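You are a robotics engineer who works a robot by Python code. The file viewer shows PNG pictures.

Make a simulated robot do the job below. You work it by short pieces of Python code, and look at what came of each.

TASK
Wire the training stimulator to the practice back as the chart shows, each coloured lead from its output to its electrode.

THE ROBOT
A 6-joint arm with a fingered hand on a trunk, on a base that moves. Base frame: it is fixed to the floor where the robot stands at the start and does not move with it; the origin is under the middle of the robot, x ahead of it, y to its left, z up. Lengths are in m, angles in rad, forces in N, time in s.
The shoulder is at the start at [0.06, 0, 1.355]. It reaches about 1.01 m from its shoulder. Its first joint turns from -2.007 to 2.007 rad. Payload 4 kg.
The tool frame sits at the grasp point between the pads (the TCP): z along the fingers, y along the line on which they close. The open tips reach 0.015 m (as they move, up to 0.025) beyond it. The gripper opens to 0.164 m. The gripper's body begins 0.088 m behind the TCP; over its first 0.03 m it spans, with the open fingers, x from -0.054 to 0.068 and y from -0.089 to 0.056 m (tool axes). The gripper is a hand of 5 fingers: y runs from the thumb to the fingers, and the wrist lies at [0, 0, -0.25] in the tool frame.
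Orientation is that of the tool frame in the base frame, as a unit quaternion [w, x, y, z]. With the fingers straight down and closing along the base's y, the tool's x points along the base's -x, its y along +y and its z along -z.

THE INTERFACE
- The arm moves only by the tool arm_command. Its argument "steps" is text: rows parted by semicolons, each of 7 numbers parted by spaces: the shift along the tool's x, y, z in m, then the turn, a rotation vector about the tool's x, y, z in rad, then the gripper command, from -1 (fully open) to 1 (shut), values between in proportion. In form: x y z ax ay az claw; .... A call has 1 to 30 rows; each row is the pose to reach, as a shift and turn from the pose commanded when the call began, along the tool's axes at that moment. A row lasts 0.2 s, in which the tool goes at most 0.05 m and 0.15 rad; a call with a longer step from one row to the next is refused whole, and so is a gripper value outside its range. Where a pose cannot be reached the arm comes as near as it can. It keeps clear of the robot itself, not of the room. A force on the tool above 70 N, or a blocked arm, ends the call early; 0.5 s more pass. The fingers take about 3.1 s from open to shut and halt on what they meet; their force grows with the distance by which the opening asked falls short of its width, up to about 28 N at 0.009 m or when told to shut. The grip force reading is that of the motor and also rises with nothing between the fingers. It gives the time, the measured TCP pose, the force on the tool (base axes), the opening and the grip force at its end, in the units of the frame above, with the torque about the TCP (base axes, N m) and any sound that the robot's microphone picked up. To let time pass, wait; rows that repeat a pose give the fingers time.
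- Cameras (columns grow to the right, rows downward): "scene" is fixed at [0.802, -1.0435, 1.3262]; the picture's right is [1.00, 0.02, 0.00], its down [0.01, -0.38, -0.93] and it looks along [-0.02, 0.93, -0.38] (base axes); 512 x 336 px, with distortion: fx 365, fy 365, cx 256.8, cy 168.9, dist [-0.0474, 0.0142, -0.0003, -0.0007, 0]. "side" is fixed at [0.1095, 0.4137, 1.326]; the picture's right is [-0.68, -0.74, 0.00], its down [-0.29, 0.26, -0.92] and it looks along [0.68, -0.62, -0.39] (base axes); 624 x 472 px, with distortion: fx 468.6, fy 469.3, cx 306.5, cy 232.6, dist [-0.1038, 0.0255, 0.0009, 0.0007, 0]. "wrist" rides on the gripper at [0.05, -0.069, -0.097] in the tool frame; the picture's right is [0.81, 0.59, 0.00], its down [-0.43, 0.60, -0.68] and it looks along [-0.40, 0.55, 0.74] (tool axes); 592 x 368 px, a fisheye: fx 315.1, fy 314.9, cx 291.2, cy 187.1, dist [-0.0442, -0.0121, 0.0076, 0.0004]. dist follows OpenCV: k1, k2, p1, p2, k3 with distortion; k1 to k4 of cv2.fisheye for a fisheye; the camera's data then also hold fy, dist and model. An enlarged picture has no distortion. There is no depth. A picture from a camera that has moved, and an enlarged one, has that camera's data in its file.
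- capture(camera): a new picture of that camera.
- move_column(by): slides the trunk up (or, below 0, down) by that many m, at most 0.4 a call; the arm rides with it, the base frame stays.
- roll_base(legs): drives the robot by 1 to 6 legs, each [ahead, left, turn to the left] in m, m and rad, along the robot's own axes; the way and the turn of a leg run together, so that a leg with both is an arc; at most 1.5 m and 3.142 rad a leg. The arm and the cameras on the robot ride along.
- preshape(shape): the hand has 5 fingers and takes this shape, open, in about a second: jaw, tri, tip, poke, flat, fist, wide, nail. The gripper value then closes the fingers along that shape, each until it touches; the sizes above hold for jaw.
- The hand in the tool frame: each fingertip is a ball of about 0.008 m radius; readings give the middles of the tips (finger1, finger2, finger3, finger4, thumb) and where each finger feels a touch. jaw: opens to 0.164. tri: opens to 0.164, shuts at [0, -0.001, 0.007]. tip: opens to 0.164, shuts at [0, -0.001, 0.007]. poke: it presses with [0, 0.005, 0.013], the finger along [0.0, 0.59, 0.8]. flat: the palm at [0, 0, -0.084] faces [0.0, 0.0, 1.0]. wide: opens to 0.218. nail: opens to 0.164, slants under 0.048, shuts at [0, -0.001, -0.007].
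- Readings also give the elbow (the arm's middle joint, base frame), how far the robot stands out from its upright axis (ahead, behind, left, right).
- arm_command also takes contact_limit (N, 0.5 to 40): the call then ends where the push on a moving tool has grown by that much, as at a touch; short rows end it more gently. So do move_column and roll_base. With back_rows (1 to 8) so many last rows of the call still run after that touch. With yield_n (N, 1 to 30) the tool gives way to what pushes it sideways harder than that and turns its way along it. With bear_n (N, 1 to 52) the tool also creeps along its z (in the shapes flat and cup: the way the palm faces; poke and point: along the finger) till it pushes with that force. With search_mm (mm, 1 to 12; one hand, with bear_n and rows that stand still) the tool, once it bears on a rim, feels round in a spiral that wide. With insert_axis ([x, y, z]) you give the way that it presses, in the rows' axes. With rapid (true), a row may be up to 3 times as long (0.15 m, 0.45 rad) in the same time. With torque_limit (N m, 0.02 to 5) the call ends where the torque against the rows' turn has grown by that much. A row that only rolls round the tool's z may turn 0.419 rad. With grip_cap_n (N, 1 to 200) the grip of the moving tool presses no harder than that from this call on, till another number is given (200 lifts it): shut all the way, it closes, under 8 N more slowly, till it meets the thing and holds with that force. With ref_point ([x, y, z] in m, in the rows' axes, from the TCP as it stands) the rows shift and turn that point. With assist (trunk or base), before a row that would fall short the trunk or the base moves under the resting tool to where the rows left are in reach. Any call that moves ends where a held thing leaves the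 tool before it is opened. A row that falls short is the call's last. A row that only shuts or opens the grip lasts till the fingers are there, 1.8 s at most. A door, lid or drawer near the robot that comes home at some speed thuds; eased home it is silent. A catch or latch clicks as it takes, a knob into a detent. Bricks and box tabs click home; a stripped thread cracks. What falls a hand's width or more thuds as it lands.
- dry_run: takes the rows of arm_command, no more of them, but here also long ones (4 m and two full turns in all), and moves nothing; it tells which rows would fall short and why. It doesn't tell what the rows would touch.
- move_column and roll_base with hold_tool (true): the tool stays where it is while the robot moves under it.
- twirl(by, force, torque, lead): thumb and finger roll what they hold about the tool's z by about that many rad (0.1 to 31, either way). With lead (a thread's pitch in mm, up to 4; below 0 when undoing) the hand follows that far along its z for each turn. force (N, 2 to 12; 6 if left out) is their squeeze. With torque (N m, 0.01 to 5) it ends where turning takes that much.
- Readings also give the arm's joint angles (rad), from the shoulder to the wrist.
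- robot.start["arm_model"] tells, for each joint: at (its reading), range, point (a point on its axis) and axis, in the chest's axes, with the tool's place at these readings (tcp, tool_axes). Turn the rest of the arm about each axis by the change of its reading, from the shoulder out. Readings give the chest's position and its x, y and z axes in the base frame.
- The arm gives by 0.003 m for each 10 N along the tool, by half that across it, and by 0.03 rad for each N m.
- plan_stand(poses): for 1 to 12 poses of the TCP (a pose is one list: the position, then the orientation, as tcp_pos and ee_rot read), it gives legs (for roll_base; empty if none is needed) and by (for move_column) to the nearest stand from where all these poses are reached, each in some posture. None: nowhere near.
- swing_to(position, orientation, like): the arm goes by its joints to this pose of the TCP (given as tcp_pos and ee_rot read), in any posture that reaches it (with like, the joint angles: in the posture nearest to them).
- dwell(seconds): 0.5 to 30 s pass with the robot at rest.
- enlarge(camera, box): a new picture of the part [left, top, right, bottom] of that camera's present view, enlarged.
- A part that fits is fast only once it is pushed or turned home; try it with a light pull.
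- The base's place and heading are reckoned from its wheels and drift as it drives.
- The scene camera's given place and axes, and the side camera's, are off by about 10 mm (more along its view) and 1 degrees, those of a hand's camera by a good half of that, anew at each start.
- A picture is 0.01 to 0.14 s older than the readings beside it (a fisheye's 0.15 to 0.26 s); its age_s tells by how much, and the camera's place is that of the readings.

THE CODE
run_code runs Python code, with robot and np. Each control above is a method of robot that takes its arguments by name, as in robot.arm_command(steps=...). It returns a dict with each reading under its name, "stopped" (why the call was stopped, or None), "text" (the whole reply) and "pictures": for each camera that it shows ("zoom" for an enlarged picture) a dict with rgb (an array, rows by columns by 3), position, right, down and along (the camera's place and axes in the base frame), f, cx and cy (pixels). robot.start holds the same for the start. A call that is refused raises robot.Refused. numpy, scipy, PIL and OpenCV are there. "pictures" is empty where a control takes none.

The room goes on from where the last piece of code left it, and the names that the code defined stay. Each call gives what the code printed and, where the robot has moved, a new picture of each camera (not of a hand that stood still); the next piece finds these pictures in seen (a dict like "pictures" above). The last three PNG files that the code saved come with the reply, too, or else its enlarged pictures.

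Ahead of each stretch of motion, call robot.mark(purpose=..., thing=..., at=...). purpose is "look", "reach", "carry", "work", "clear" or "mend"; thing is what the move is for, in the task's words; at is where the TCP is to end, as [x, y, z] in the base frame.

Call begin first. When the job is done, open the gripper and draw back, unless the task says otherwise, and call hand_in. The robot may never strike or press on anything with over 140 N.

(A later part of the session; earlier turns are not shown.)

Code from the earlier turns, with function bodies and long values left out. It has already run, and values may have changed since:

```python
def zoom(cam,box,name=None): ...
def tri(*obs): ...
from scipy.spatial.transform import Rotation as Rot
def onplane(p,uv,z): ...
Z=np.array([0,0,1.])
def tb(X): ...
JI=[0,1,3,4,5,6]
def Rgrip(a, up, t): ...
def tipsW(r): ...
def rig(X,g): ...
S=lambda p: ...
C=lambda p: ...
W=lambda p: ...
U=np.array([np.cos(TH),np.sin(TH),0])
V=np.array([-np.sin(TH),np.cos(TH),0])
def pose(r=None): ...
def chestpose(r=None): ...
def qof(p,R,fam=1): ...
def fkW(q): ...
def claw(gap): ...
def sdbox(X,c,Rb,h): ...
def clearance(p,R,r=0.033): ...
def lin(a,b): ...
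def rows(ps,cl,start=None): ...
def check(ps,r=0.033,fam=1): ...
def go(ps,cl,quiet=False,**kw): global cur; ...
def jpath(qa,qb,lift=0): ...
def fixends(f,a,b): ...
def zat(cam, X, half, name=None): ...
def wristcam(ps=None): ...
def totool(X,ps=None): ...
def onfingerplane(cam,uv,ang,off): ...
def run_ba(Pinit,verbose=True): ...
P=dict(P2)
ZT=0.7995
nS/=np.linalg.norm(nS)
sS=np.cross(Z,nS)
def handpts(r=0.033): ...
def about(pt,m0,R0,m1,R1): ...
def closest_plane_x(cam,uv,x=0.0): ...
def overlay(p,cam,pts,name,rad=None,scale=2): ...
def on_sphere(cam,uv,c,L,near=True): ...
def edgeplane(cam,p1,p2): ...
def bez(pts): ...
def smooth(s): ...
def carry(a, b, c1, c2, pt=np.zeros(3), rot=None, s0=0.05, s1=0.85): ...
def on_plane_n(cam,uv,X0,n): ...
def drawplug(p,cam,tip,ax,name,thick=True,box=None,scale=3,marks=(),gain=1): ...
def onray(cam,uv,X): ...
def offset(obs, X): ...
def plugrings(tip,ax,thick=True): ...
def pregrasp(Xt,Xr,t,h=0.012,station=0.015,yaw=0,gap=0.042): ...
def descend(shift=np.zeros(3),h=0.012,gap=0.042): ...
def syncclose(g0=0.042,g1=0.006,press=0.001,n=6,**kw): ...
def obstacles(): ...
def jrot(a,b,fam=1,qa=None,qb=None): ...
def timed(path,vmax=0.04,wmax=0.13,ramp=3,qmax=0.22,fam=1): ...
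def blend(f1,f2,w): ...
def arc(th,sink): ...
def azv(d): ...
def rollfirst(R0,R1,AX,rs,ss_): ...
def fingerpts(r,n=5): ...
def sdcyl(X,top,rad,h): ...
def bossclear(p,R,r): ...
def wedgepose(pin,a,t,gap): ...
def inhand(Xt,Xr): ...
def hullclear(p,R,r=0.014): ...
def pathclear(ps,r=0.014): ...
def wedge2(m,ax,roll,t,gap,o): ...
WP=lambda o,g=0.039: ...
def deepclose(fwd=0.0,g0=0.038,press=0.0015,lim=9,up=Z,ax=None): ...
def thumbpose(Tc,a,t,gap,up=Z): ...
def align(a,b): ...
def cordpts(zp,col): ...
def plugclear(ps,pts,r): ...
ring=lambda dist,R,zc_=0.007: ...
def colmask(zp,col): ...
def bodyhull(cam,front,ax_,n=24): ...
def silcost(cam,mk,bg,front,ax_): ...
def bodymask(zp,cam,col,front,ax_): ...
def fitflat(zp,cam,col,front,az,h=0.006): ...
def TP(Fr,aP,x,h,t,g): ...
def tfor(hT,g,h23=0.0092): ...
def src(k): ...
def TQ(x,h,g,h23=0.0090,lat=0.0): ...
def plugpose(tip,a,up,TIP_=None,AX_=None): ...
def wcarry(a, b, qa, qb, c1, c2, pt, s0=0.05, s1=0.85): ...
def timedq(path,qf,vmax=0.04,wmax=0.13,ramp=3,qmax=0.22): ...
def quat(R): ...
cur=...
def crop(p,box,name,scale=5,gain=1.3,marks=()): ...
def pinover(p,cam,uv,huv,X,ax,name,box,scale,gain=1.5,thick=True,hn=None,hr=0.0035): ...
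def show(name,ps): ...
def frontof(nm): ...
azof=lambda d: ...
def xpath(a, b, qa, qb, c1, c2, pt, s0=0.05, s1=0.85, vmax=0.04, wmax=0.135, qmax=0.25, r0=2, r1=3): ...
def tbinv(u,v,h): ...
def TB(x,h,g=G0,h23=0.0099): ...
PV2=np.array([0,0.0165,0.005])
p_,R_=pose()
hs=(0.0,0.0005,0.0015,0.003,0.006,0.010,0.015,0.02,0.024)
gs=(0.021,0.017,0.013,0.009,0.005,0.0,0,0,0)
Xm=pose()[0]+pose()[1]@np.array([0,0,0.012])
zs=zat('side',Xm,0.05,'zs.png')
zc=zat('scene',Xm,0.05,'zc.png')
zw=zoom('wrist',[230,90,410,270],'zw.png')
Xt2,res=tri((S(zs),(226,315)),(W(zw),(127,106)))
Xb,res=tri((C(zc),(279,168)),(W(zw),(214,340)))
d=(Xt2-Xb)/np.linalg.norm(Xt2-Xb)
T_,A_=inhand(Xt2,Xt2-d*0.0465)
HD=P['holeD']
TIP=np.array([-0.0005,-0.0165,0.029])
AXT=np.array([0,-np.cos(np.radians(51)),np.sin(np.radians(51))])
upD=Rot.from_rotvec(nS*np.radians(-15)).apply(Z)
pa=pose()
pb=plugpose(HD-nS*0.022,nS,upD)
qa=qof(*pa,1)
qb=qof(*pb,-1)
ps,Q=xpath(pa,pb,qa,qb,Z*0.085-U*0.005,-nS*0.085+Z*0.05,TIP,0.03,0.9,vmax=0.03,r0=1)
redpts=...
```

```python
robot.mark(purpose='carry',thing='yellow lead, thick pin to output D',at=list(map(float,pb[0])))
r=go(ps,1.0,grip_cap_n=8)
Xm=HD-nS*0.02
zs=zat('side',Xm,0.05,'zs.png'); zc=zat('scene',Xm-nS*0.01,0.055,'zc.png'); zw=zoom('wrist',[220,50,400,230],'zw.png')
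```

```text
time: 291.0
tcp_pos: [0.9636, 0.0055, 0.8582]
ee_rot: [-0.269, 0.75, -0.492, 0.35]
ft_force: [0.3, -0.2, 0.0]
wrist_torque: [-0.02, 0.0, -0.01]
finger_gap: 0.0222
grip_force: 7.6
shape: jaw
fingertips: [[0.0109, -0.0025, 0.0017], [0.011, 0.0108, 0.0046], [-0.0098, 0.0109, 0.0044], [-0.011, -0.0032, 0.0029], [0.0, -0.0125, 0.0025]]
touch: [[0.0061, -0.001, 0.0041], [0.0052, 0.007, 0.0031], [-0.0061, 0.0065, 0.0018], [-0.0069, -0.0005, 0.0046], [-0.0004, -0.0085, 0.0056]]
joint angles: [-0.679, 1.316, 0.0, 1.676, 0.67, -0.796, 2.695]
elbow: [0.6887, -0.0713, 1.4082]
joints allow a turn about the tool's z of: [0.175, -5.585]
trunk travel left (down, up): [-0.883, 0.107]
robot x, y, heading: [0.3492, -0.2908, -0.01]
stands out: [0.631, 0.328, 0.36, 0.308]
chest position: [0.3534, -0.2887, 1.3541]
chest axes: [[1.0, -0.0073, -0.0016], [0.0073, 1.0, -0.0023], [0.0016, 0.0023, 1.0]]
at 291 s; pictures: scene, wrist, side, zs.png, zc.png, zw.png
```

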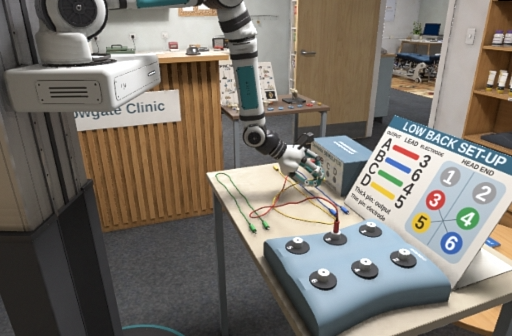

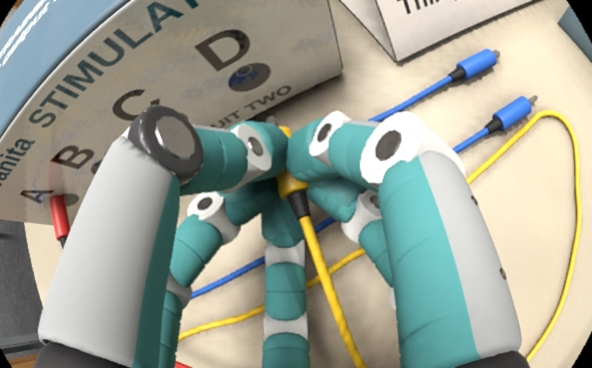

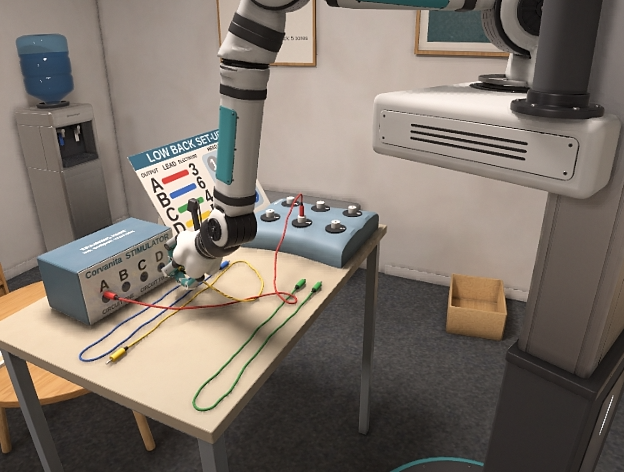

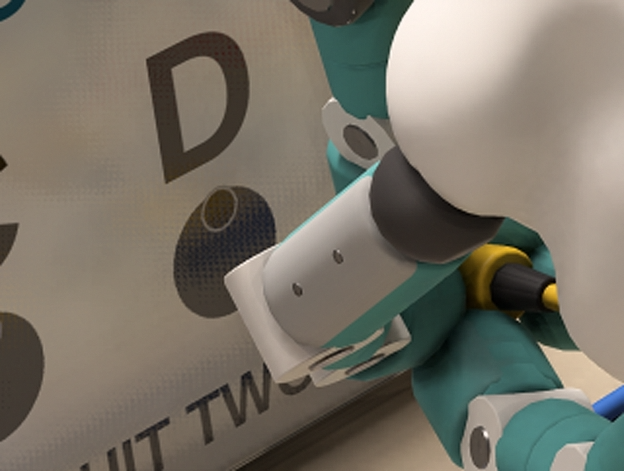

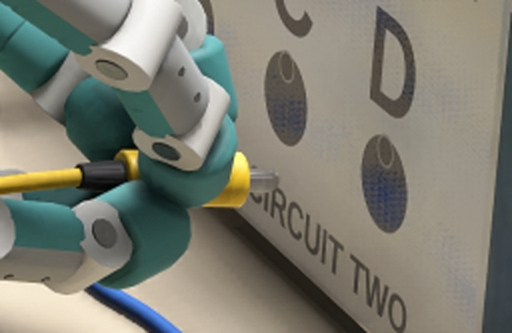

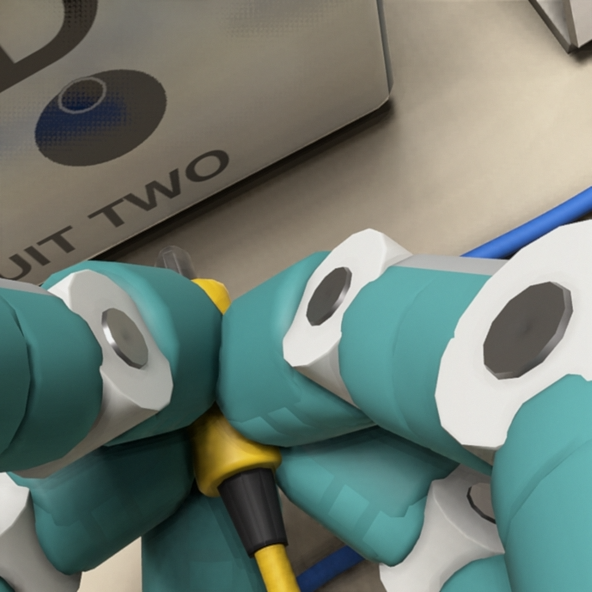

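```python
def panelmeas(ct,ch,cr,wt,wh,wr):
    Xt,res=tri((C(zc),ct),(W(zw),wt)); print('tip',tb(Xt).round(4),np.round(res,4))
    Xh,res=tri((C(zc),ch),(W(zw),wh)); print('hole',tb(Xh).round(4),np.round(res,4))
    Xr,res=tri((C(zc),cr),(W(zw),wr)); print('relief',tb(Xr).round(4),np.round(res,4))
    T_,A_=inhand(Xt,Xr); d=(Xt-Xr)/np.linalg.norm(Xt-Xr); print('ax in panel frame',np.round([d@nS,d@sS,d@Z],3))
    dl=offset([(C(zc),ct,ch,0.0006),(W(zw),wt,wh,0.0004)],Xt); print('offset',np.round([dl@nS,dl@sS,dl@Z],4))
    return T_,A_,dl
T_,A_,dl=panelmeas((277,181),(386,152),(80,177),(168,251),(82,95),(268,548))
print(tb(tri((C(zc),(80,177)),(S(zs),(545,296)))[0]).round(4), tb(tri((C(zc),(386,152)),(S(zs),(219,209)))[0]).round(4))
```

```text
tip [ 0.9305 -0.3529  0.0499] [0.0014 0.0014]
hole [ 0.9578 -0.353   0.053 ] [0.0015 0.0015]
relief [ 0.8849 -0.3464  0.0549] [0.0013 0.0013]
len 0.0463 TIP [-0.0015 -0.0138  0.0308] AX [ 0.018 -0.537  0.843] t 57.5
f1 from tip 30.4  lateral 12.9  above 6.1  dist 14.3
f2 from tip 35.1  lateral 13.1  above -6.7  dist 14.7
f3 from tip 35.7  lateral -7.7  above -6.7  dist 10.2
f4 from tip 29.4  lateral -9.0  above 6.0  dist 10.8
th from tip 24.5  lateral 1.9  above 14.1  dist 14.2
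ax in panel frame [ 0.993 -0.056 -0.108]
resid mm [np.float64(0.29), np.float64(0.13)] sd mm [0.6049 0.4525 0.705 ]
offset [0.0276 0.0024 0.0028]
[ 0.8831 -0.3472  0.0557] [ 0.9559 -0.3539  0.0529]
at 291 s; pictures: none, as the robot has not moved
```

```python
def approach(T_,A_,dl,n,stand,fam,k=1.0,ss=(0.12,0.35,0.62,0.85,1)):
    global TIP,AXT
    TIP,AXT=T_,A_
    pa=pose(); Rb=align(pa[1]@AXT,n)@pa[1]; t0=pa[0]+pa[1]@TIP
    lat=dl-n*(dl@n); tipb=t0+n*(dl@n-stand)+lat*k
    f=about(TIP,t0,pa[1],tipb,Rb); ps=[f(s) for s in ss]
    print(pathclear(ps),qof(*ps[-1],fam).round(2),'turn',np.degrees(Rot.from_matrix(Rb@pa[1].T).magnitude()).round(1))
    return ps
ps=approach(T_,A_,dl,nS,0.0045,-1)
r=go(ps,1.0)
Xm=HD-nS*0.014
zc=zat('scene',Xm,0.04,'zc.png'); zw=zoom('wrist',[230,70,350,190],'zw.png'); zs=zat('side',Xm,0.05,'zs.png')
```

```text
{} [-0.65  1.38  0.    1.61  0.55 -0.89  2.74] turn 7.0
time: 292.5
tcp_pos: [0.9828, 0.0142, 0.858]
ee_rot: [-0.318, 0.74, -0.461, 0.372]
ft_force: [0.8, -0.3, -0.8]
wrist_torque: [-0.01, -0.03, -0.02]
finger_gap: 0.0223
grip_force: 7.8
shape: jaw
fingertips: [[0.0116, -0.0042, 0.0023], [0.0099, 0.0108, 0.0037], [-0.0109, 0.0096, 0.0044], [-0.0111, -0.0044, 0.0035], [0.0, -0.0125, 0.0025]]
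touch: [[0.0069, -0.0009, 0.0036], [0.0055, 0.007, 0.0035], [-0.0063, 0.0062, 0.0019], [-0.0065, -0.0019, 0.0036], [-0.0014, -0.008, 0.0045]]
joint angles: [-0.654, 1.379, 0.0, 1.618, 0.546, -0.899, 2.747]
elbow: [0.6935, -0.0779, 1.3821]
joints allow a turn about the tool's z of: [0.175, -5.76]
trunk travel left (down, up): [-0.883, 0.107]
robot x, y, heading: [0.3492, -0.2908, -0.01]
stands out: [0.651, 0.328, 0.365, 0.308]
chest position: [0.3535, -0.2888, 1.3541]
chest axes: [[1.0, -0.0073, -0.0016], [0.0072, 1.0, -0.0022], [0.0016, 0.0022, 1.0]]
at 292 s; pictures: scene, wrist, side, zc.png, zw.png, zs.png
```

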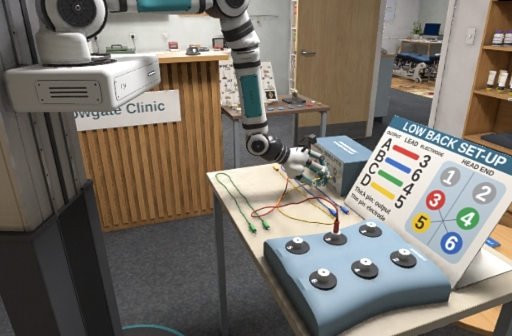

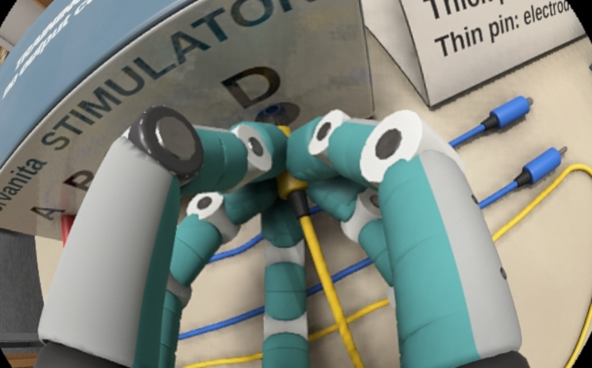

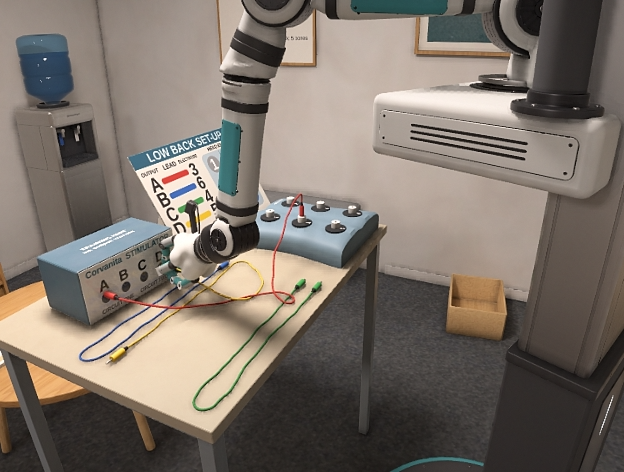

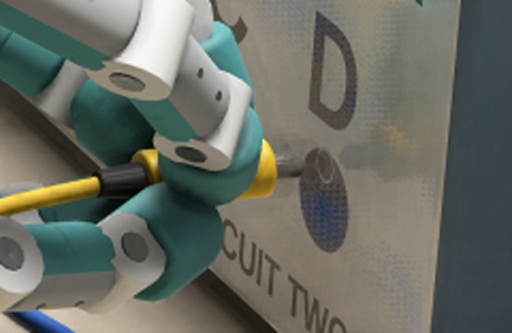

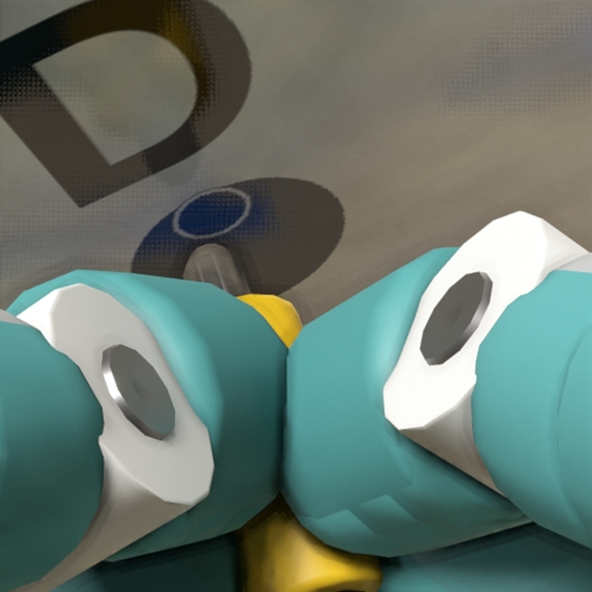

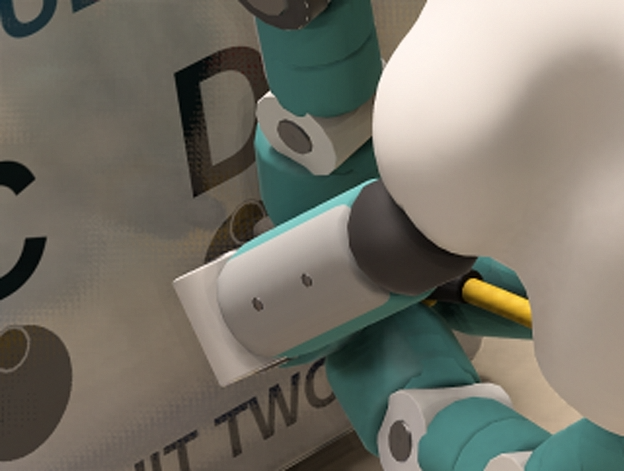

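```python
def fine(ct,ch,wt,wh,n=nS,thick=True,cam=None,zz=None,hr=0.0035):
    X=pose()[0]+pose()[1]@TIP; cam=cam or C(zc); zz=zz or zc
    b=lambda a,b_,w,h:(int((a[0]+b_[0])/2-w),int((a[1]+b_[1])/2-h),int((a[0]+b_[0])/2+w),int((a[1]+b_[1])/2+h))
    pinover(zz,cam,ct,ch,X,n,'a.png',b(ct,ch,65,50),6,1.5,thick,hr=hr)
    pinover(zw,W(zw),wt,wh,X,n,'b.png',b(wt,wh,100,100),4,1.8,thick,hr=hr)
    dl=offset([(cam,ct,ch,0.0006),(W(zw),wt,wh,0.0004)],X); print('offset',np.round([dl@nS,dl@sS,dl@Z],4)); return dl
dl=fine((302,163),(325,166),(206,251),(212,212))
```

```text
resid mm [np.float64(0.33), np.float64(0.14)] sd mm [0.5818 0.4553 0.722 ]
offset [ 0.0042 -0.0016 -0.0007]
at 292 s; pictures: a.png, b.png
```

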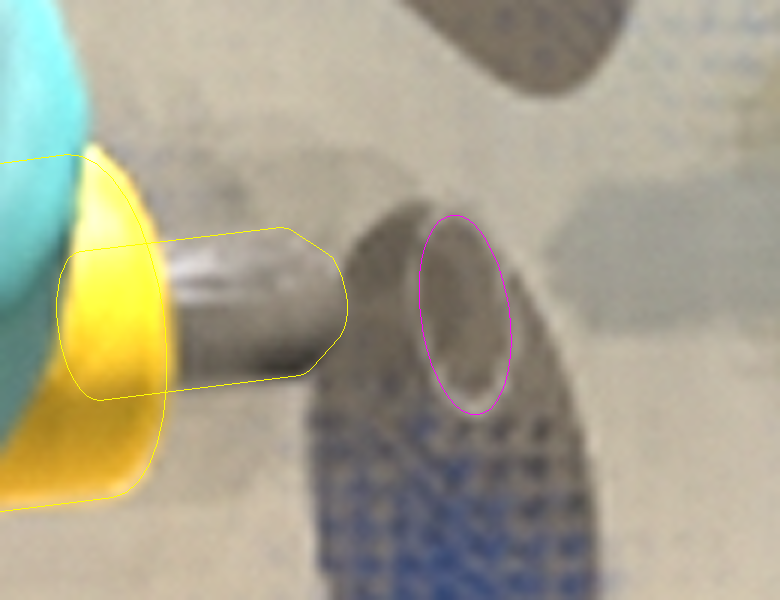

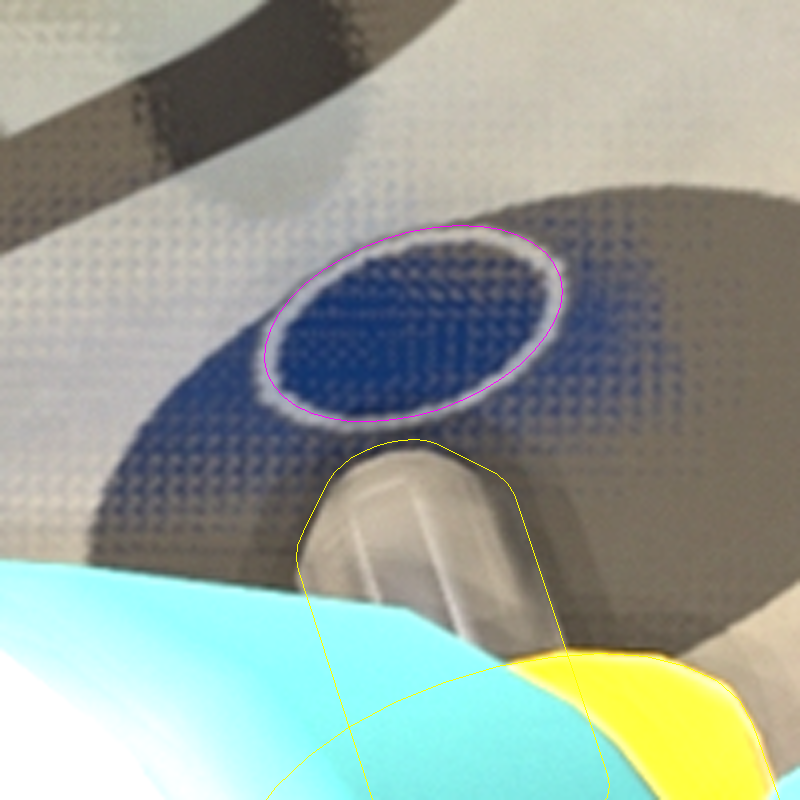

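```python
dl=offset([(C(zc),(303,163),(324.5,165),0.0006),(W(zw),(205.5,252),(211.5,213),0.0004)],pose()[0]+pose()[1]@TIP); print(np.round([dl@nS,dl@sS,dl@Z],4))
p0,R0=pose(); off=dl-nS*(dl@nS); D0=dl@nS
def rep(n=nS):
    d=pose()[0]-p0; B=(nS,sS,Z); print('moved',np.round([d@x for x in B],4),'depth %.4f'%(d@n-D0),'F',np.round([np.array(cur['ft_force'])@x for x in B],1))
robot.mark(purpose='work',thing='yellow lead, thick pin into output D',at=list(map(float,p0+off+nS*(D0+0.009))))
ps=[(p0+off+nS*(D0+d),R0) for d in (-0.003,-0.0015,0.0005,0.0025,0.004,0.0055,0.007)]
r=go(ps,1.0,contact_limit=4.5); rep()
zc=zat('scene',Xm,0.04,'zc.png'); zw=zoom('wrist',[230,90,410,270],'zw.png')
```

```text
resid mm [np.float64(0.22), np.float64(0.1)] sd mm [0.5816 0.4556 0.7222]
[ 0.0039 -0.0016 -0.0004]
time: 294.6
tcp_pos: [0.992, 0.0141, 0.858]
ee_rot: [-0.319, 0.74, -0.459, 0.373]
ft_force: [-0.4, 0.5, -0.1]
wrist_torque: [0.02, -0.02, 0.02]
finger_gap: 0.0223
grip_force: 7.8
shape: jaw
fingertips: [[0.0116, -0.0042, 0.0023], [0.0099, 0.0108, 0.0037], [-0.0109, 0.0096, 0.0044], [-0.0111, -0.0044, 0.0035], [0.0, -0.0125, 0.0025]]
touch: [[0.0062, -0.0018, 0.0033], [0.0046, 0.0076, 0.0038], [-0.0059, 0.0076, 0.0025], [-0.0061, -0.0021, 0.0039], [0.0006, -0.0089, 0.0047]]
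joint angles: [-0.641, 1.386, 0.0, 1.595, 0.538, -0.887, 2.74]
elbow: [0.6961, -0.0823, 1.3814]
joints allow a turn about the tool's z of: [0.175, -5.76]
trunk travel left (down, up): [-0.883, 0.107]
robot x, y, heading: [0.3492, -0.2908, -0.01]
stands out: [0.659, 0.328, 0.364, 0.308]
chest position: [0.3534, -0.2888, 1.3541]
chest axes: [[1.0, -0.0073, -0.0015], [0.0073, 1.0, -0.0023], [0.0015, 0.0023, 1.0]]
stopped in row 7: the force on the tool changed by as much as was asked; the commanded pose now lies on the row's line, as far along as the tool got
moved [ 0.0088 -0.0027  0.    ] depth 0.0048 F [-0.2  0.6 -0.1]
at 295 s; pictures: scene, wrist, side, zc.png, zw.png
```

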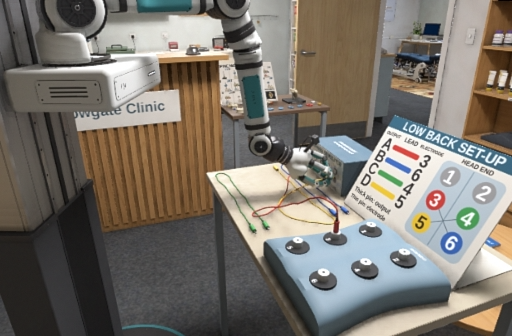

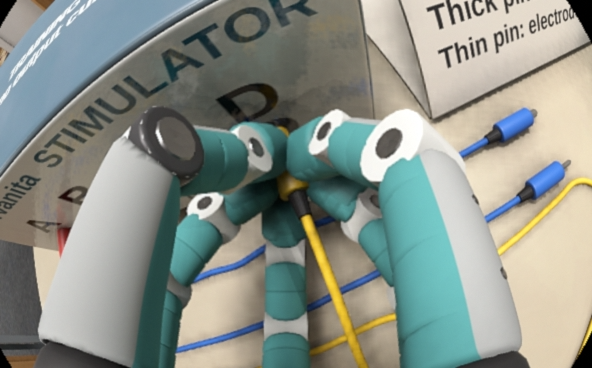

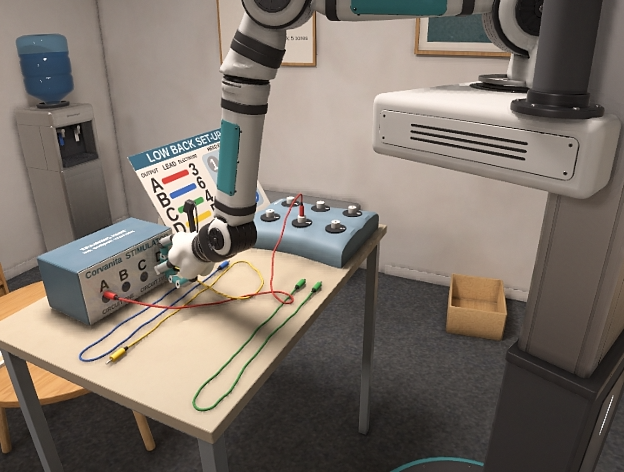

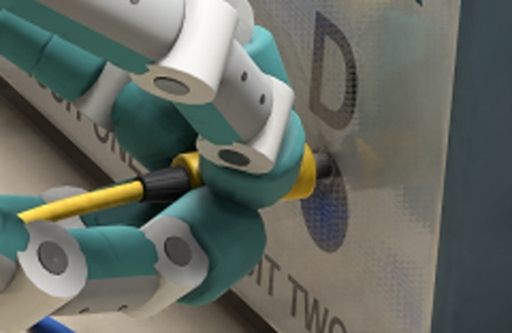

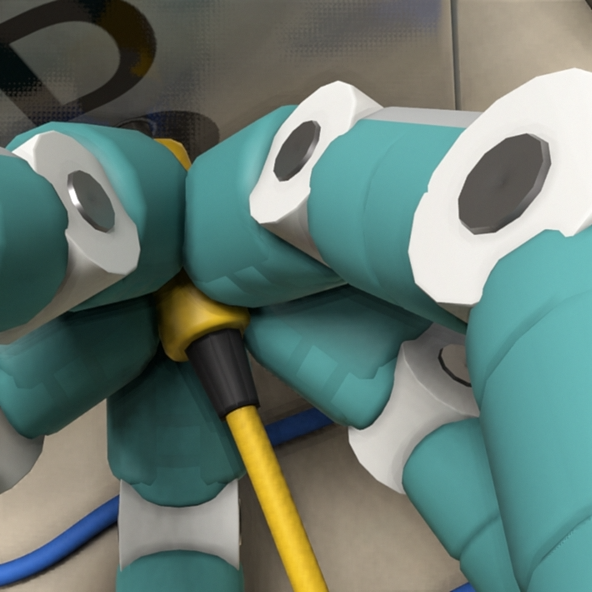

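```python
p1,R1=pose()
ps=[(p1+nS*d,R1) for d in (0.0005,0.002,0.0035,0.005,0.0065,0.008,0.0095,0.0105)]
r=go(ps,1.0,contact_limit=12,grip_cap_n=13); rep()
zc=zat('scene',Xm,0.04,'zc.png'); zw=zoom('wrist',[230,90,410,270],'zw.png')
```

```text
time: 296.7
tcp_pos: [0.997, 0.0157, 0.8564]
ee_rot: [-0.317, 0.742, -0.459, 0.372]
ft_force: [-8.9, -0.8, 2.9]
wrist_torque: [0.02, -0.02, 0.03]
finger_gap: 0.0233
grip_force: 13.2
shape: jaw
fingertips: [[0.0101, -0.0027, 0.0011], [0.0086, 0.01, 0.0036], [-0.0088, 0.0096, 0.0029], [-0.0117, -0.0027, 0.0022], [0.0009, -0.0104, 0.0022]]
touch: [[0.0067, -0.0006, 0.0025], [0.005, 0.007, 0.0024], [-0.005, 0.0074, 0.0015], [-0.0062, -0.002, 0.0033], [-0.0011, -0.0074, 0.0042]]
joint angles: [-0.637, 1.391, 0.0, 1.571, 0.539, -0.867, 2.726]
elbow: [0.6965, -0.0827, 1.381]
joints allow a turn about the tool's z of: [0.175, -5.585]
trunk travel left (down, up): [-0.883, 0.107]
robot x, y, heading: [0.3492, -0.2908, -0.01]
stands out: [0.664, 0.328, 0.366, 0.308]
chest position: [0.3503, -0.2881, 1.3545]
chest axes: [[1.0, -0.0072, -0.0007], [0.0072, 1.0, -0.0021], [0.0007, 0.0021, 1.0]]
heard: snap
moved [ 0.014  -0.0027 -0.0016] depth 0.0101 F [-8.8  1.8  2.9]
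at 297 s; pictures: scene, wrist, side, zc.png, zw.png
```

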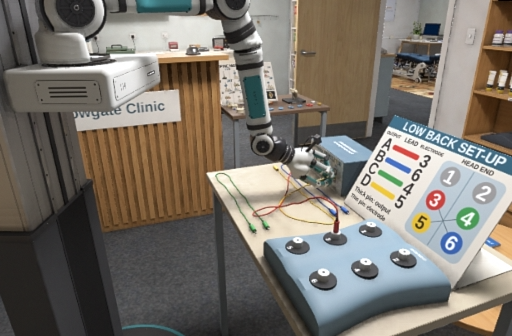

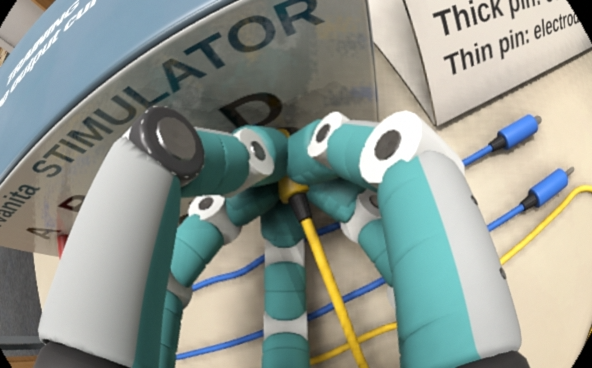

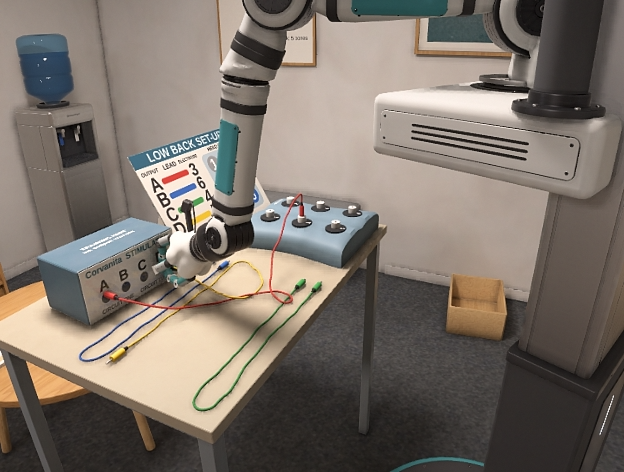

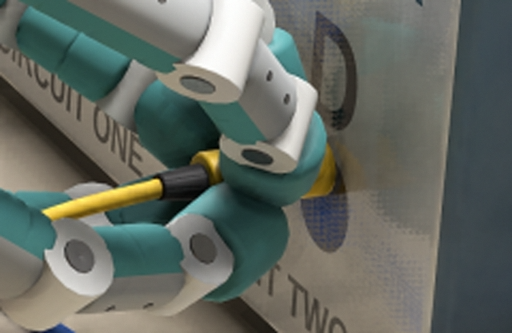

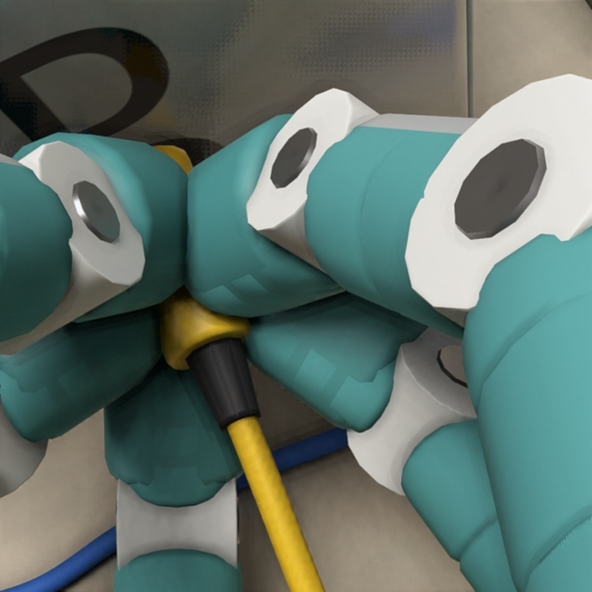

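```python
p2,R2=pose()
ps=[(p2-nS*d,R2) for d in (0.002,0.0042,0.006,0.0074,0.0074,0.0074)]
r=go(ps,1.0,contact_limit=13); rep()
zc=zat('scene',Xm,0.04,'zc.png')
zs=zat('side',tbinv(0.85,-0.11,0.006),0.06,'zs.png')
```

```text
time: 298.0
tcp_pos: [0.9974, 0.0161, 0.8578]
ee_rot: [-0.32, 0.739, -0.459, 0.374]
ft_force: [3.8, 2.2, 0.5]
mean force: [3.07, 2.39, -0.41]
wrist_torque: [0.01, -0.08, 0.03]
finger_gap: 0.0227
grip_force: 13.0
shape: jaw
fingertips: [[0.0095, -0.0034, 0.0014], [0.0086, 0.0094, 0.0026], [-0.0093, 0.0093, 0.0036], [-0.0108, -0.0038, 0.0023], [0.0, -0.0117, 0.0036]]
touch: [[0.0056, -0.0009, 0.0033], [0.0052, 0.0059, 0.0021], [-0.0049, 0.0059, 0.0021], [-0.0053, -0.002, 0.004], [-0.001, -0.0073, 0.0047]]
joint angles: [-0.639, 1.389, 0.0, 1.581, 0.538, -0.88, 2.735]
elbow: [0.6972, -0.0813, 1.3813]
joints allow a turn about the tool's z of: [0.175, -5.76]
trunk travel left (down, up): [-0.883, 0.107]
robot x, y, heading: [0.3493, -0.2908, -0.01]
stands out: [0.664, 0.328, 0.366, 0.308]
chest position: [0.3534, -0.2876, 1.3549]
chest axes: [[1.0, -0.0073, -0.002], [0.0073, 1.0, -0.0025], [0.002, 0.0025, 1.0]]
moved [ 0.0145 -0.0024 -0.0002] depth 0.0106 F [4.3 1.  0.5]
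at 298 s; pictures: scene, wrist, side, zc.png, zs.png
```

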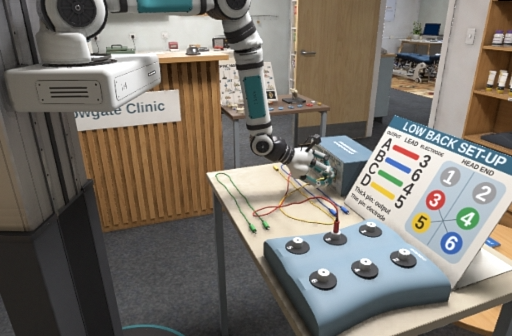

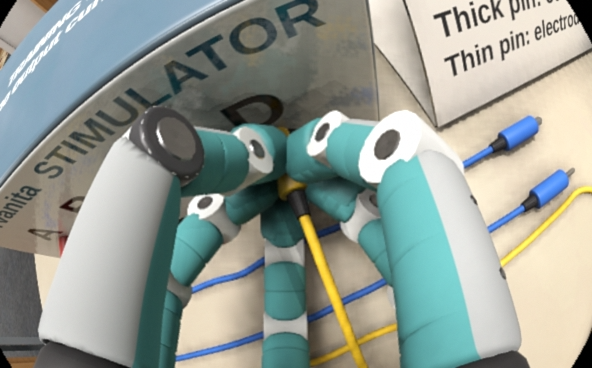

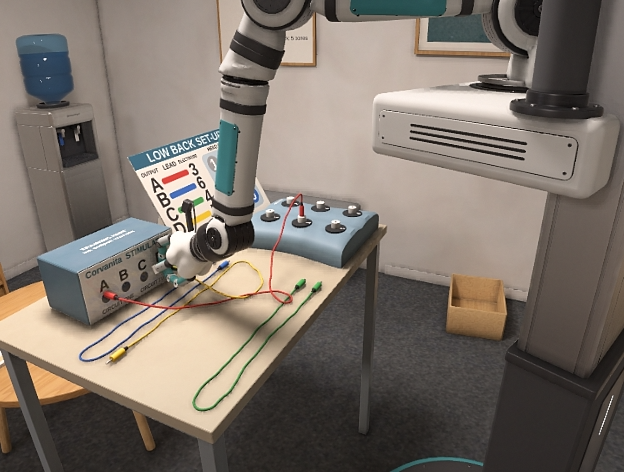

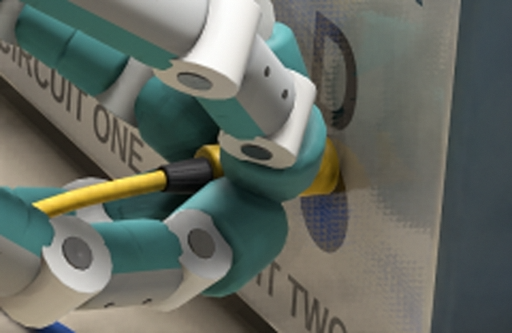

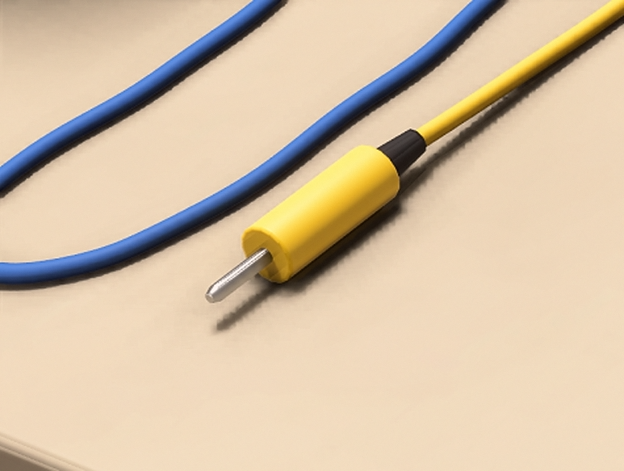

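```python
Ynt2=onplane(S(zs),(212,297),ZT+0.0063); Ynr2=onplane(S(zs),(421,138),ZT+0.0066); print(tb(Ynt2).round(4),tb(Ynr2).round(4),azof(Ynt2-Ynr2))
za=zat('side',tbinv(0.85,-0.25,0.03),0.14,'zs2.png'); zb=zat('scene',tbinv(0.85,-0.25,0.03),0.14,'zc2.png')
```

```text
[ 0.8525 -0.0874  0.0063] [ 0.8527 -0.139   0.0066] 90.1373396192031
at 298 s; pictures: zs2.png, zc2.png
```

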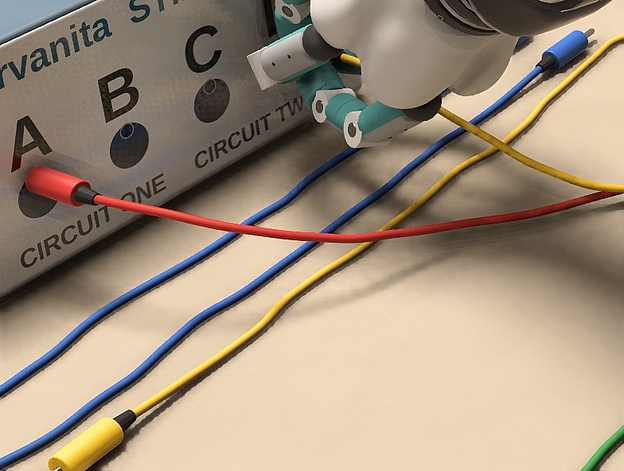

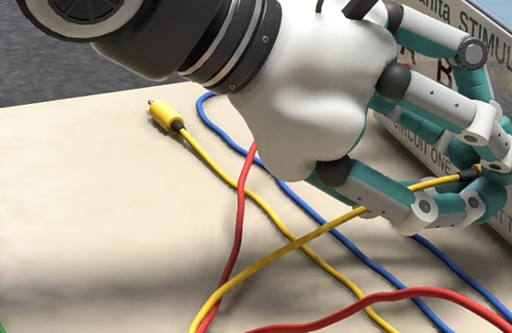

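```python
p,R=pose()
zb=zat('scene',p+R@np.array([0,0.03,-0.04]),0.075,'zc2.png'); za=zat('side',p+R@np.array([0,0.03,-0.04]),0.075,'zs2.png'); zw=zoom('wrist',[220,168,460,368],'zw.png')
```

```text
at 298 s; pictures: zc2.png, zs2.png, zw.png
```

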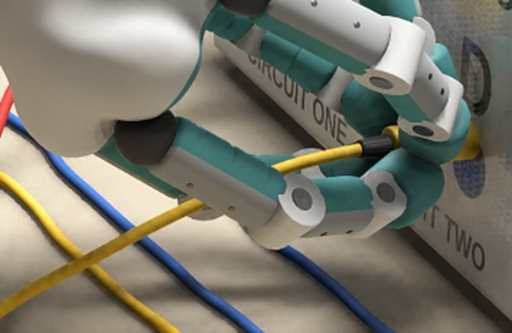

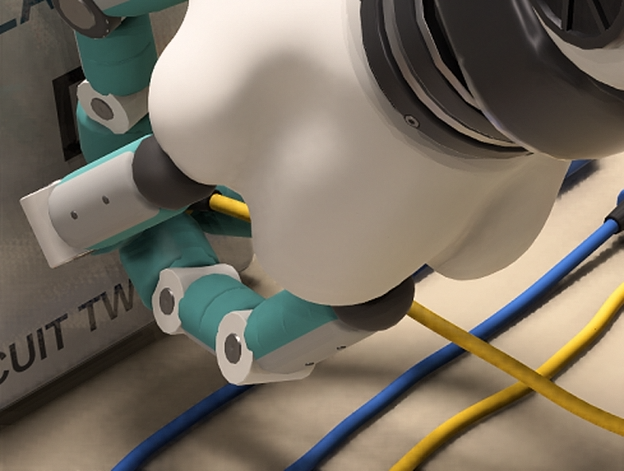

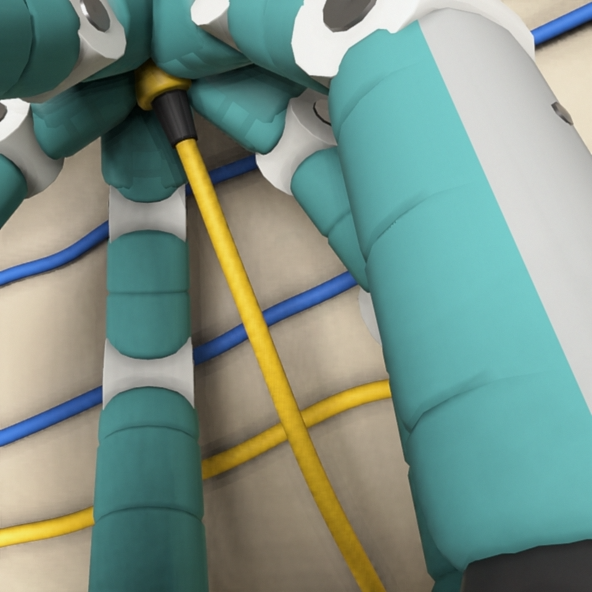

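```python
za=zat('side',tbinv(0.85,-0.25,0.03),0.14); zb=zat('scene',tbinv(0.85,-0.25,0.03),0.14)
curve=np.array([(95,197),(150,211),(200,222),(250,230),(300,235),(350,238),(400,233),(450,225),(500,215),(560,204),(620,192)],float)
dense=np.vstack([np.linspace(a,b,20) for a,b in zip(curve[:-1],curve[1:])])
red=[tbinv(0.968,-0.2045,0.053),tbinv(0.95,-0.203,0.053),tbinv(0.931,-0.201,0.053)]
for uv in [(255,143),(247,168),(242,190),(240,215),(238,240),(230,270),(220,295)]:
    best=min((tri((S(za),d),(C(zb),uv)) for d in dense),key=lambda x:x[1][0]); print(tb(best[0]).round(3),round(best[1][0],4)); red.append(best[0])
red=np.array(red); redpts=np.vstack([np.linspace(a,b,8) for a,b in zip(red[:-1],red[1:])])
aP=azv(90.2); Fk=tbinv(0.8535,-0.1002,0.006)
m=Fk-aP*0.026; m[2]=ZT+0.0125
for t in (10,30,40,48):
    R=Rgrip(aP,Z,np.radians(t)); print(t,plugclear([(m-R@PV2,R)],redpts,0.0215),hullclear(m-R@PV2,R,0.0215))
```

```text
[ 0.856 -0.234  0.037] 0.0002
[ 0.844 -0.25   0.029] 0.0001
[ 0.835 -0.264  0.024] 0.0
[ 0.825 -0.283  0.018] 0.0
[ 0.816 -0.302  0.013] 0.0
[ 0.8   -0.327  0.01 ] 0.0
[ 0.785 -0.347  0.008] 0.0001
10 [0.037] {'table': 0.0033}
30 [0.023] {'table': 0.0031}
40 [0.013] {'table': 0.0031}
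48 [0.004] {'table': 0.0019}
at 298 s; pictures: 582_zoom.png, 583_zoom.png
```

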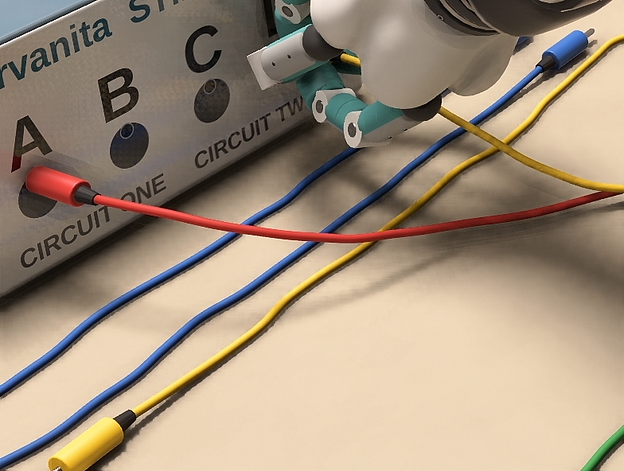

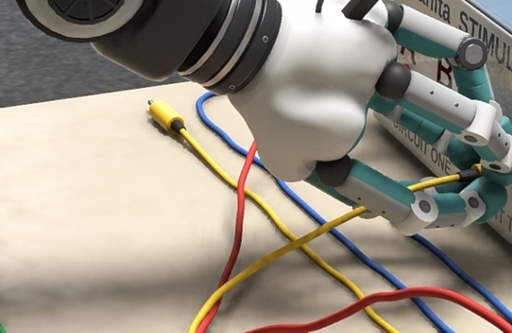

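```python
G1=0.031
def relrows(back=nS):
    pa=pose(); Ra=pa[1]
    rel=[(0.0,0,0,0.0215),(0.004,0,0,0.0255),(0.0095,0.001,0,0.031),(0.015,0.005,0.001,0.037),(0.019,0.012,0.006,0.040),(0.021,0.022,0.017,0.040)]
    return [(pa[0]-back*b-Ra[:,2]*z+Z*h,Ra) for b,z,h,g in rel],[claw(x[3]) for x in rel]
ps0,cl0=relrows()
pb=TP(Fk,aP,0.0113,0.026,5,G1); qb=qof(*pb,1)
p1=ps0[-1]; q1=qof(*p1,-1); Ra=p1[1]
ps1,Q=xpath(p1,pb,q1,qb,-Ra[:,2]*0.04+Z*0.06,Z*0.11,np.zeros(3),0.05,0.85,vmax=0.035,r0=0)
print(len(ps1),Q[:,5].round(2),[round(float(tb(p)[2]),3) for p,R in ps1]); print(plugclear(ps1,redpts,0.026),pathclear(ps1,0.026))
cl=cl0+[claw(0.040 if i<8 else 0.0355 if i<10 else G1) for i in range(len(ps1))]
# the rows count from the commanded pose, which lies about 2.5 mm behind the measured one during the pull
corr_=nS*0.0025
ps1=[(p+corr_*min(1,(i+1)/5),R) for i,(p,R) in enumerate(ps1)]
robot.mark(purpose='reach',thing='yellow lead, thin plug',at=list(map(float,pb[0])))
r=go(ps0+ps1,cl)
print(np.array([tb(x) for x in tipsW(cur)]).round(4))
Xm=Fk-aP*0.008
zs=zat('side',Xm+Z*0.008,0.05,'zs.png'); zc=zat('scene',HD-nS*0.03,0.07,'zc.png'); zw=zoom('wrist',[230,80,410,260],'zw.png')
```

```text
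17 [-0.88 -0.77 -0.65 -0.53 -0.42 -0.31 -0.2  -0.08  0.08  0.2   0.31  0.42  0.53  0.64  0.66  0.66  0.66] [0.109, 0.12, 0.126, 0.13, 0.133, 0.133, 0.133, 0.131, 0.127, 0.122, 0.116, 0.107, 0.096, 0.078, 0.056, 0.039, 0.031]
[0.054, 0.066, 0.071, 0.073, 0.072, 0.069, 0.067, 0.065, 0.065, 0.059, 0.056, 0.055, 0.053, 0.051, 0.047, 0.041, 0.039] {'table': 0.0149}
time: 303.6
tcp_pos: [0.8348, 0.2086, 0.8295]
ee_rot: [-0.04, 0.982, 0.187, -0.012]
ft_force: [0.1, 0.1, 0.7]
wrist_torque: [-0.04, 0.0, -0.01]
finger_gap: 0.0308
grip_force: 0.0
shape: jaw
fingertips: [[0.0217, -0.0065, 0.0077], [0.0136, 0.0192, 0.0071], [-0.0141, 0.0189, 0.0071], [-0.0223, -0.0072, 0.0064], [0.0003, -0.025, 0.0069]]
joint angles: [-0.843, 1.428, 0.0, 1.014, 0.129, 0.67, 1.932]
elbow: [0.6498, -0.0295, 1.3686]
joints allow a turn about the tool's z of: [1.047, -4.887]
trunk travel left (down, up): [-0.883, 0.107]
robot x, y, heading: [0.3492, -0.2908, -0.01]
stands out: [0.553, 0.328, 0.608, 0.308]
chest position: [0.3526, -0.2872, 1.3537]
chest axes: [[1.0, -0.0073, -0.0015], [0.0073, 1.0, -0.0029], [0.0015, 0.0029, 1.0]]
[[ 0.8747 -0.1057  0.0227]
 [ 0.8666 -0.1314  0.0212]
 [ 0.8389 -0.1311  0.0215]
 [ 0.8307 -0.1051  0.0244]
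 [ 0.8533 -0.0873  0.0252]]
at 304 s; pictures: scene, wrist, side, zs.png, zc.png, zw.png
```

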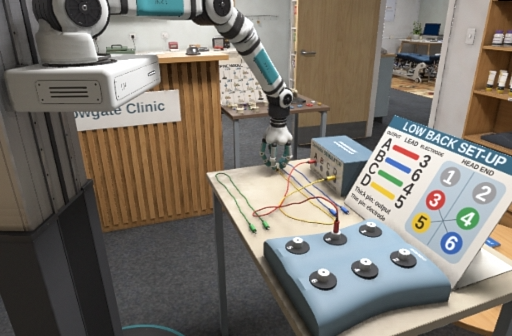

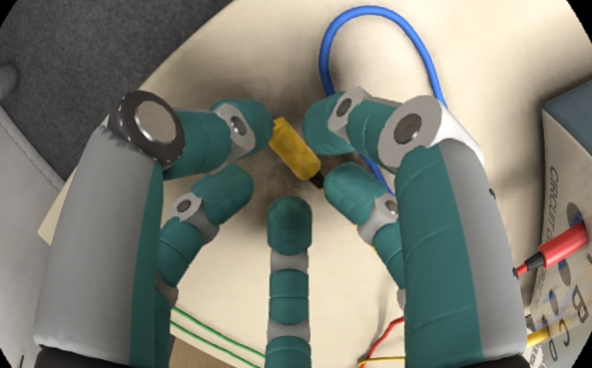

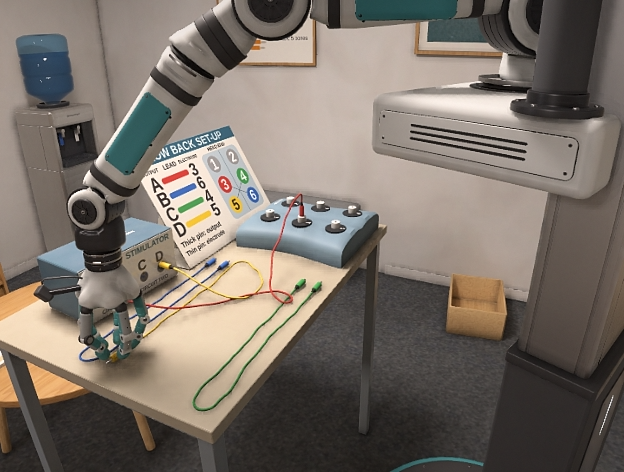

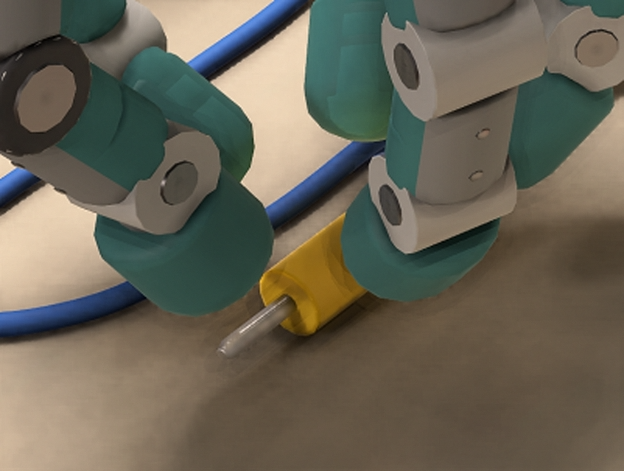

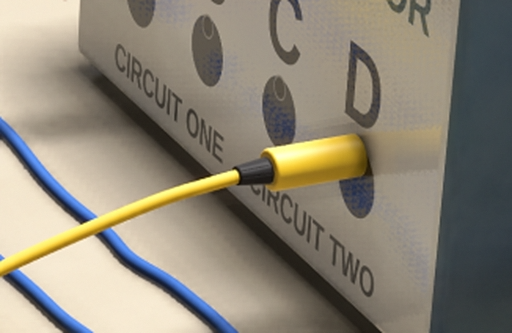

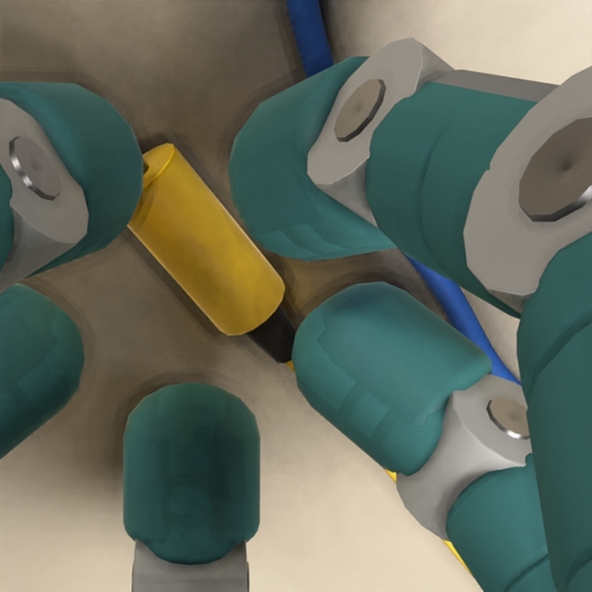

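```python
Fw,azw=fitflat(zw,W(zw),'yellow',Fk,90.2)
drawplug(zw,W(zw),Fw+azv(azw)*0.0135,azv(azw),'a.png',thick=False,scale=1.5)
print('fixed front',tb(Ynt2-aP*0.0135).round(4))
```

```text
yellow front [ 0.8549 -0.0993  0.006 ] az 90.6 cost 401 of 14981
fixed front [ 0.8526 -0.1009  0.0063]
at 304 s; pictures: a.png
```

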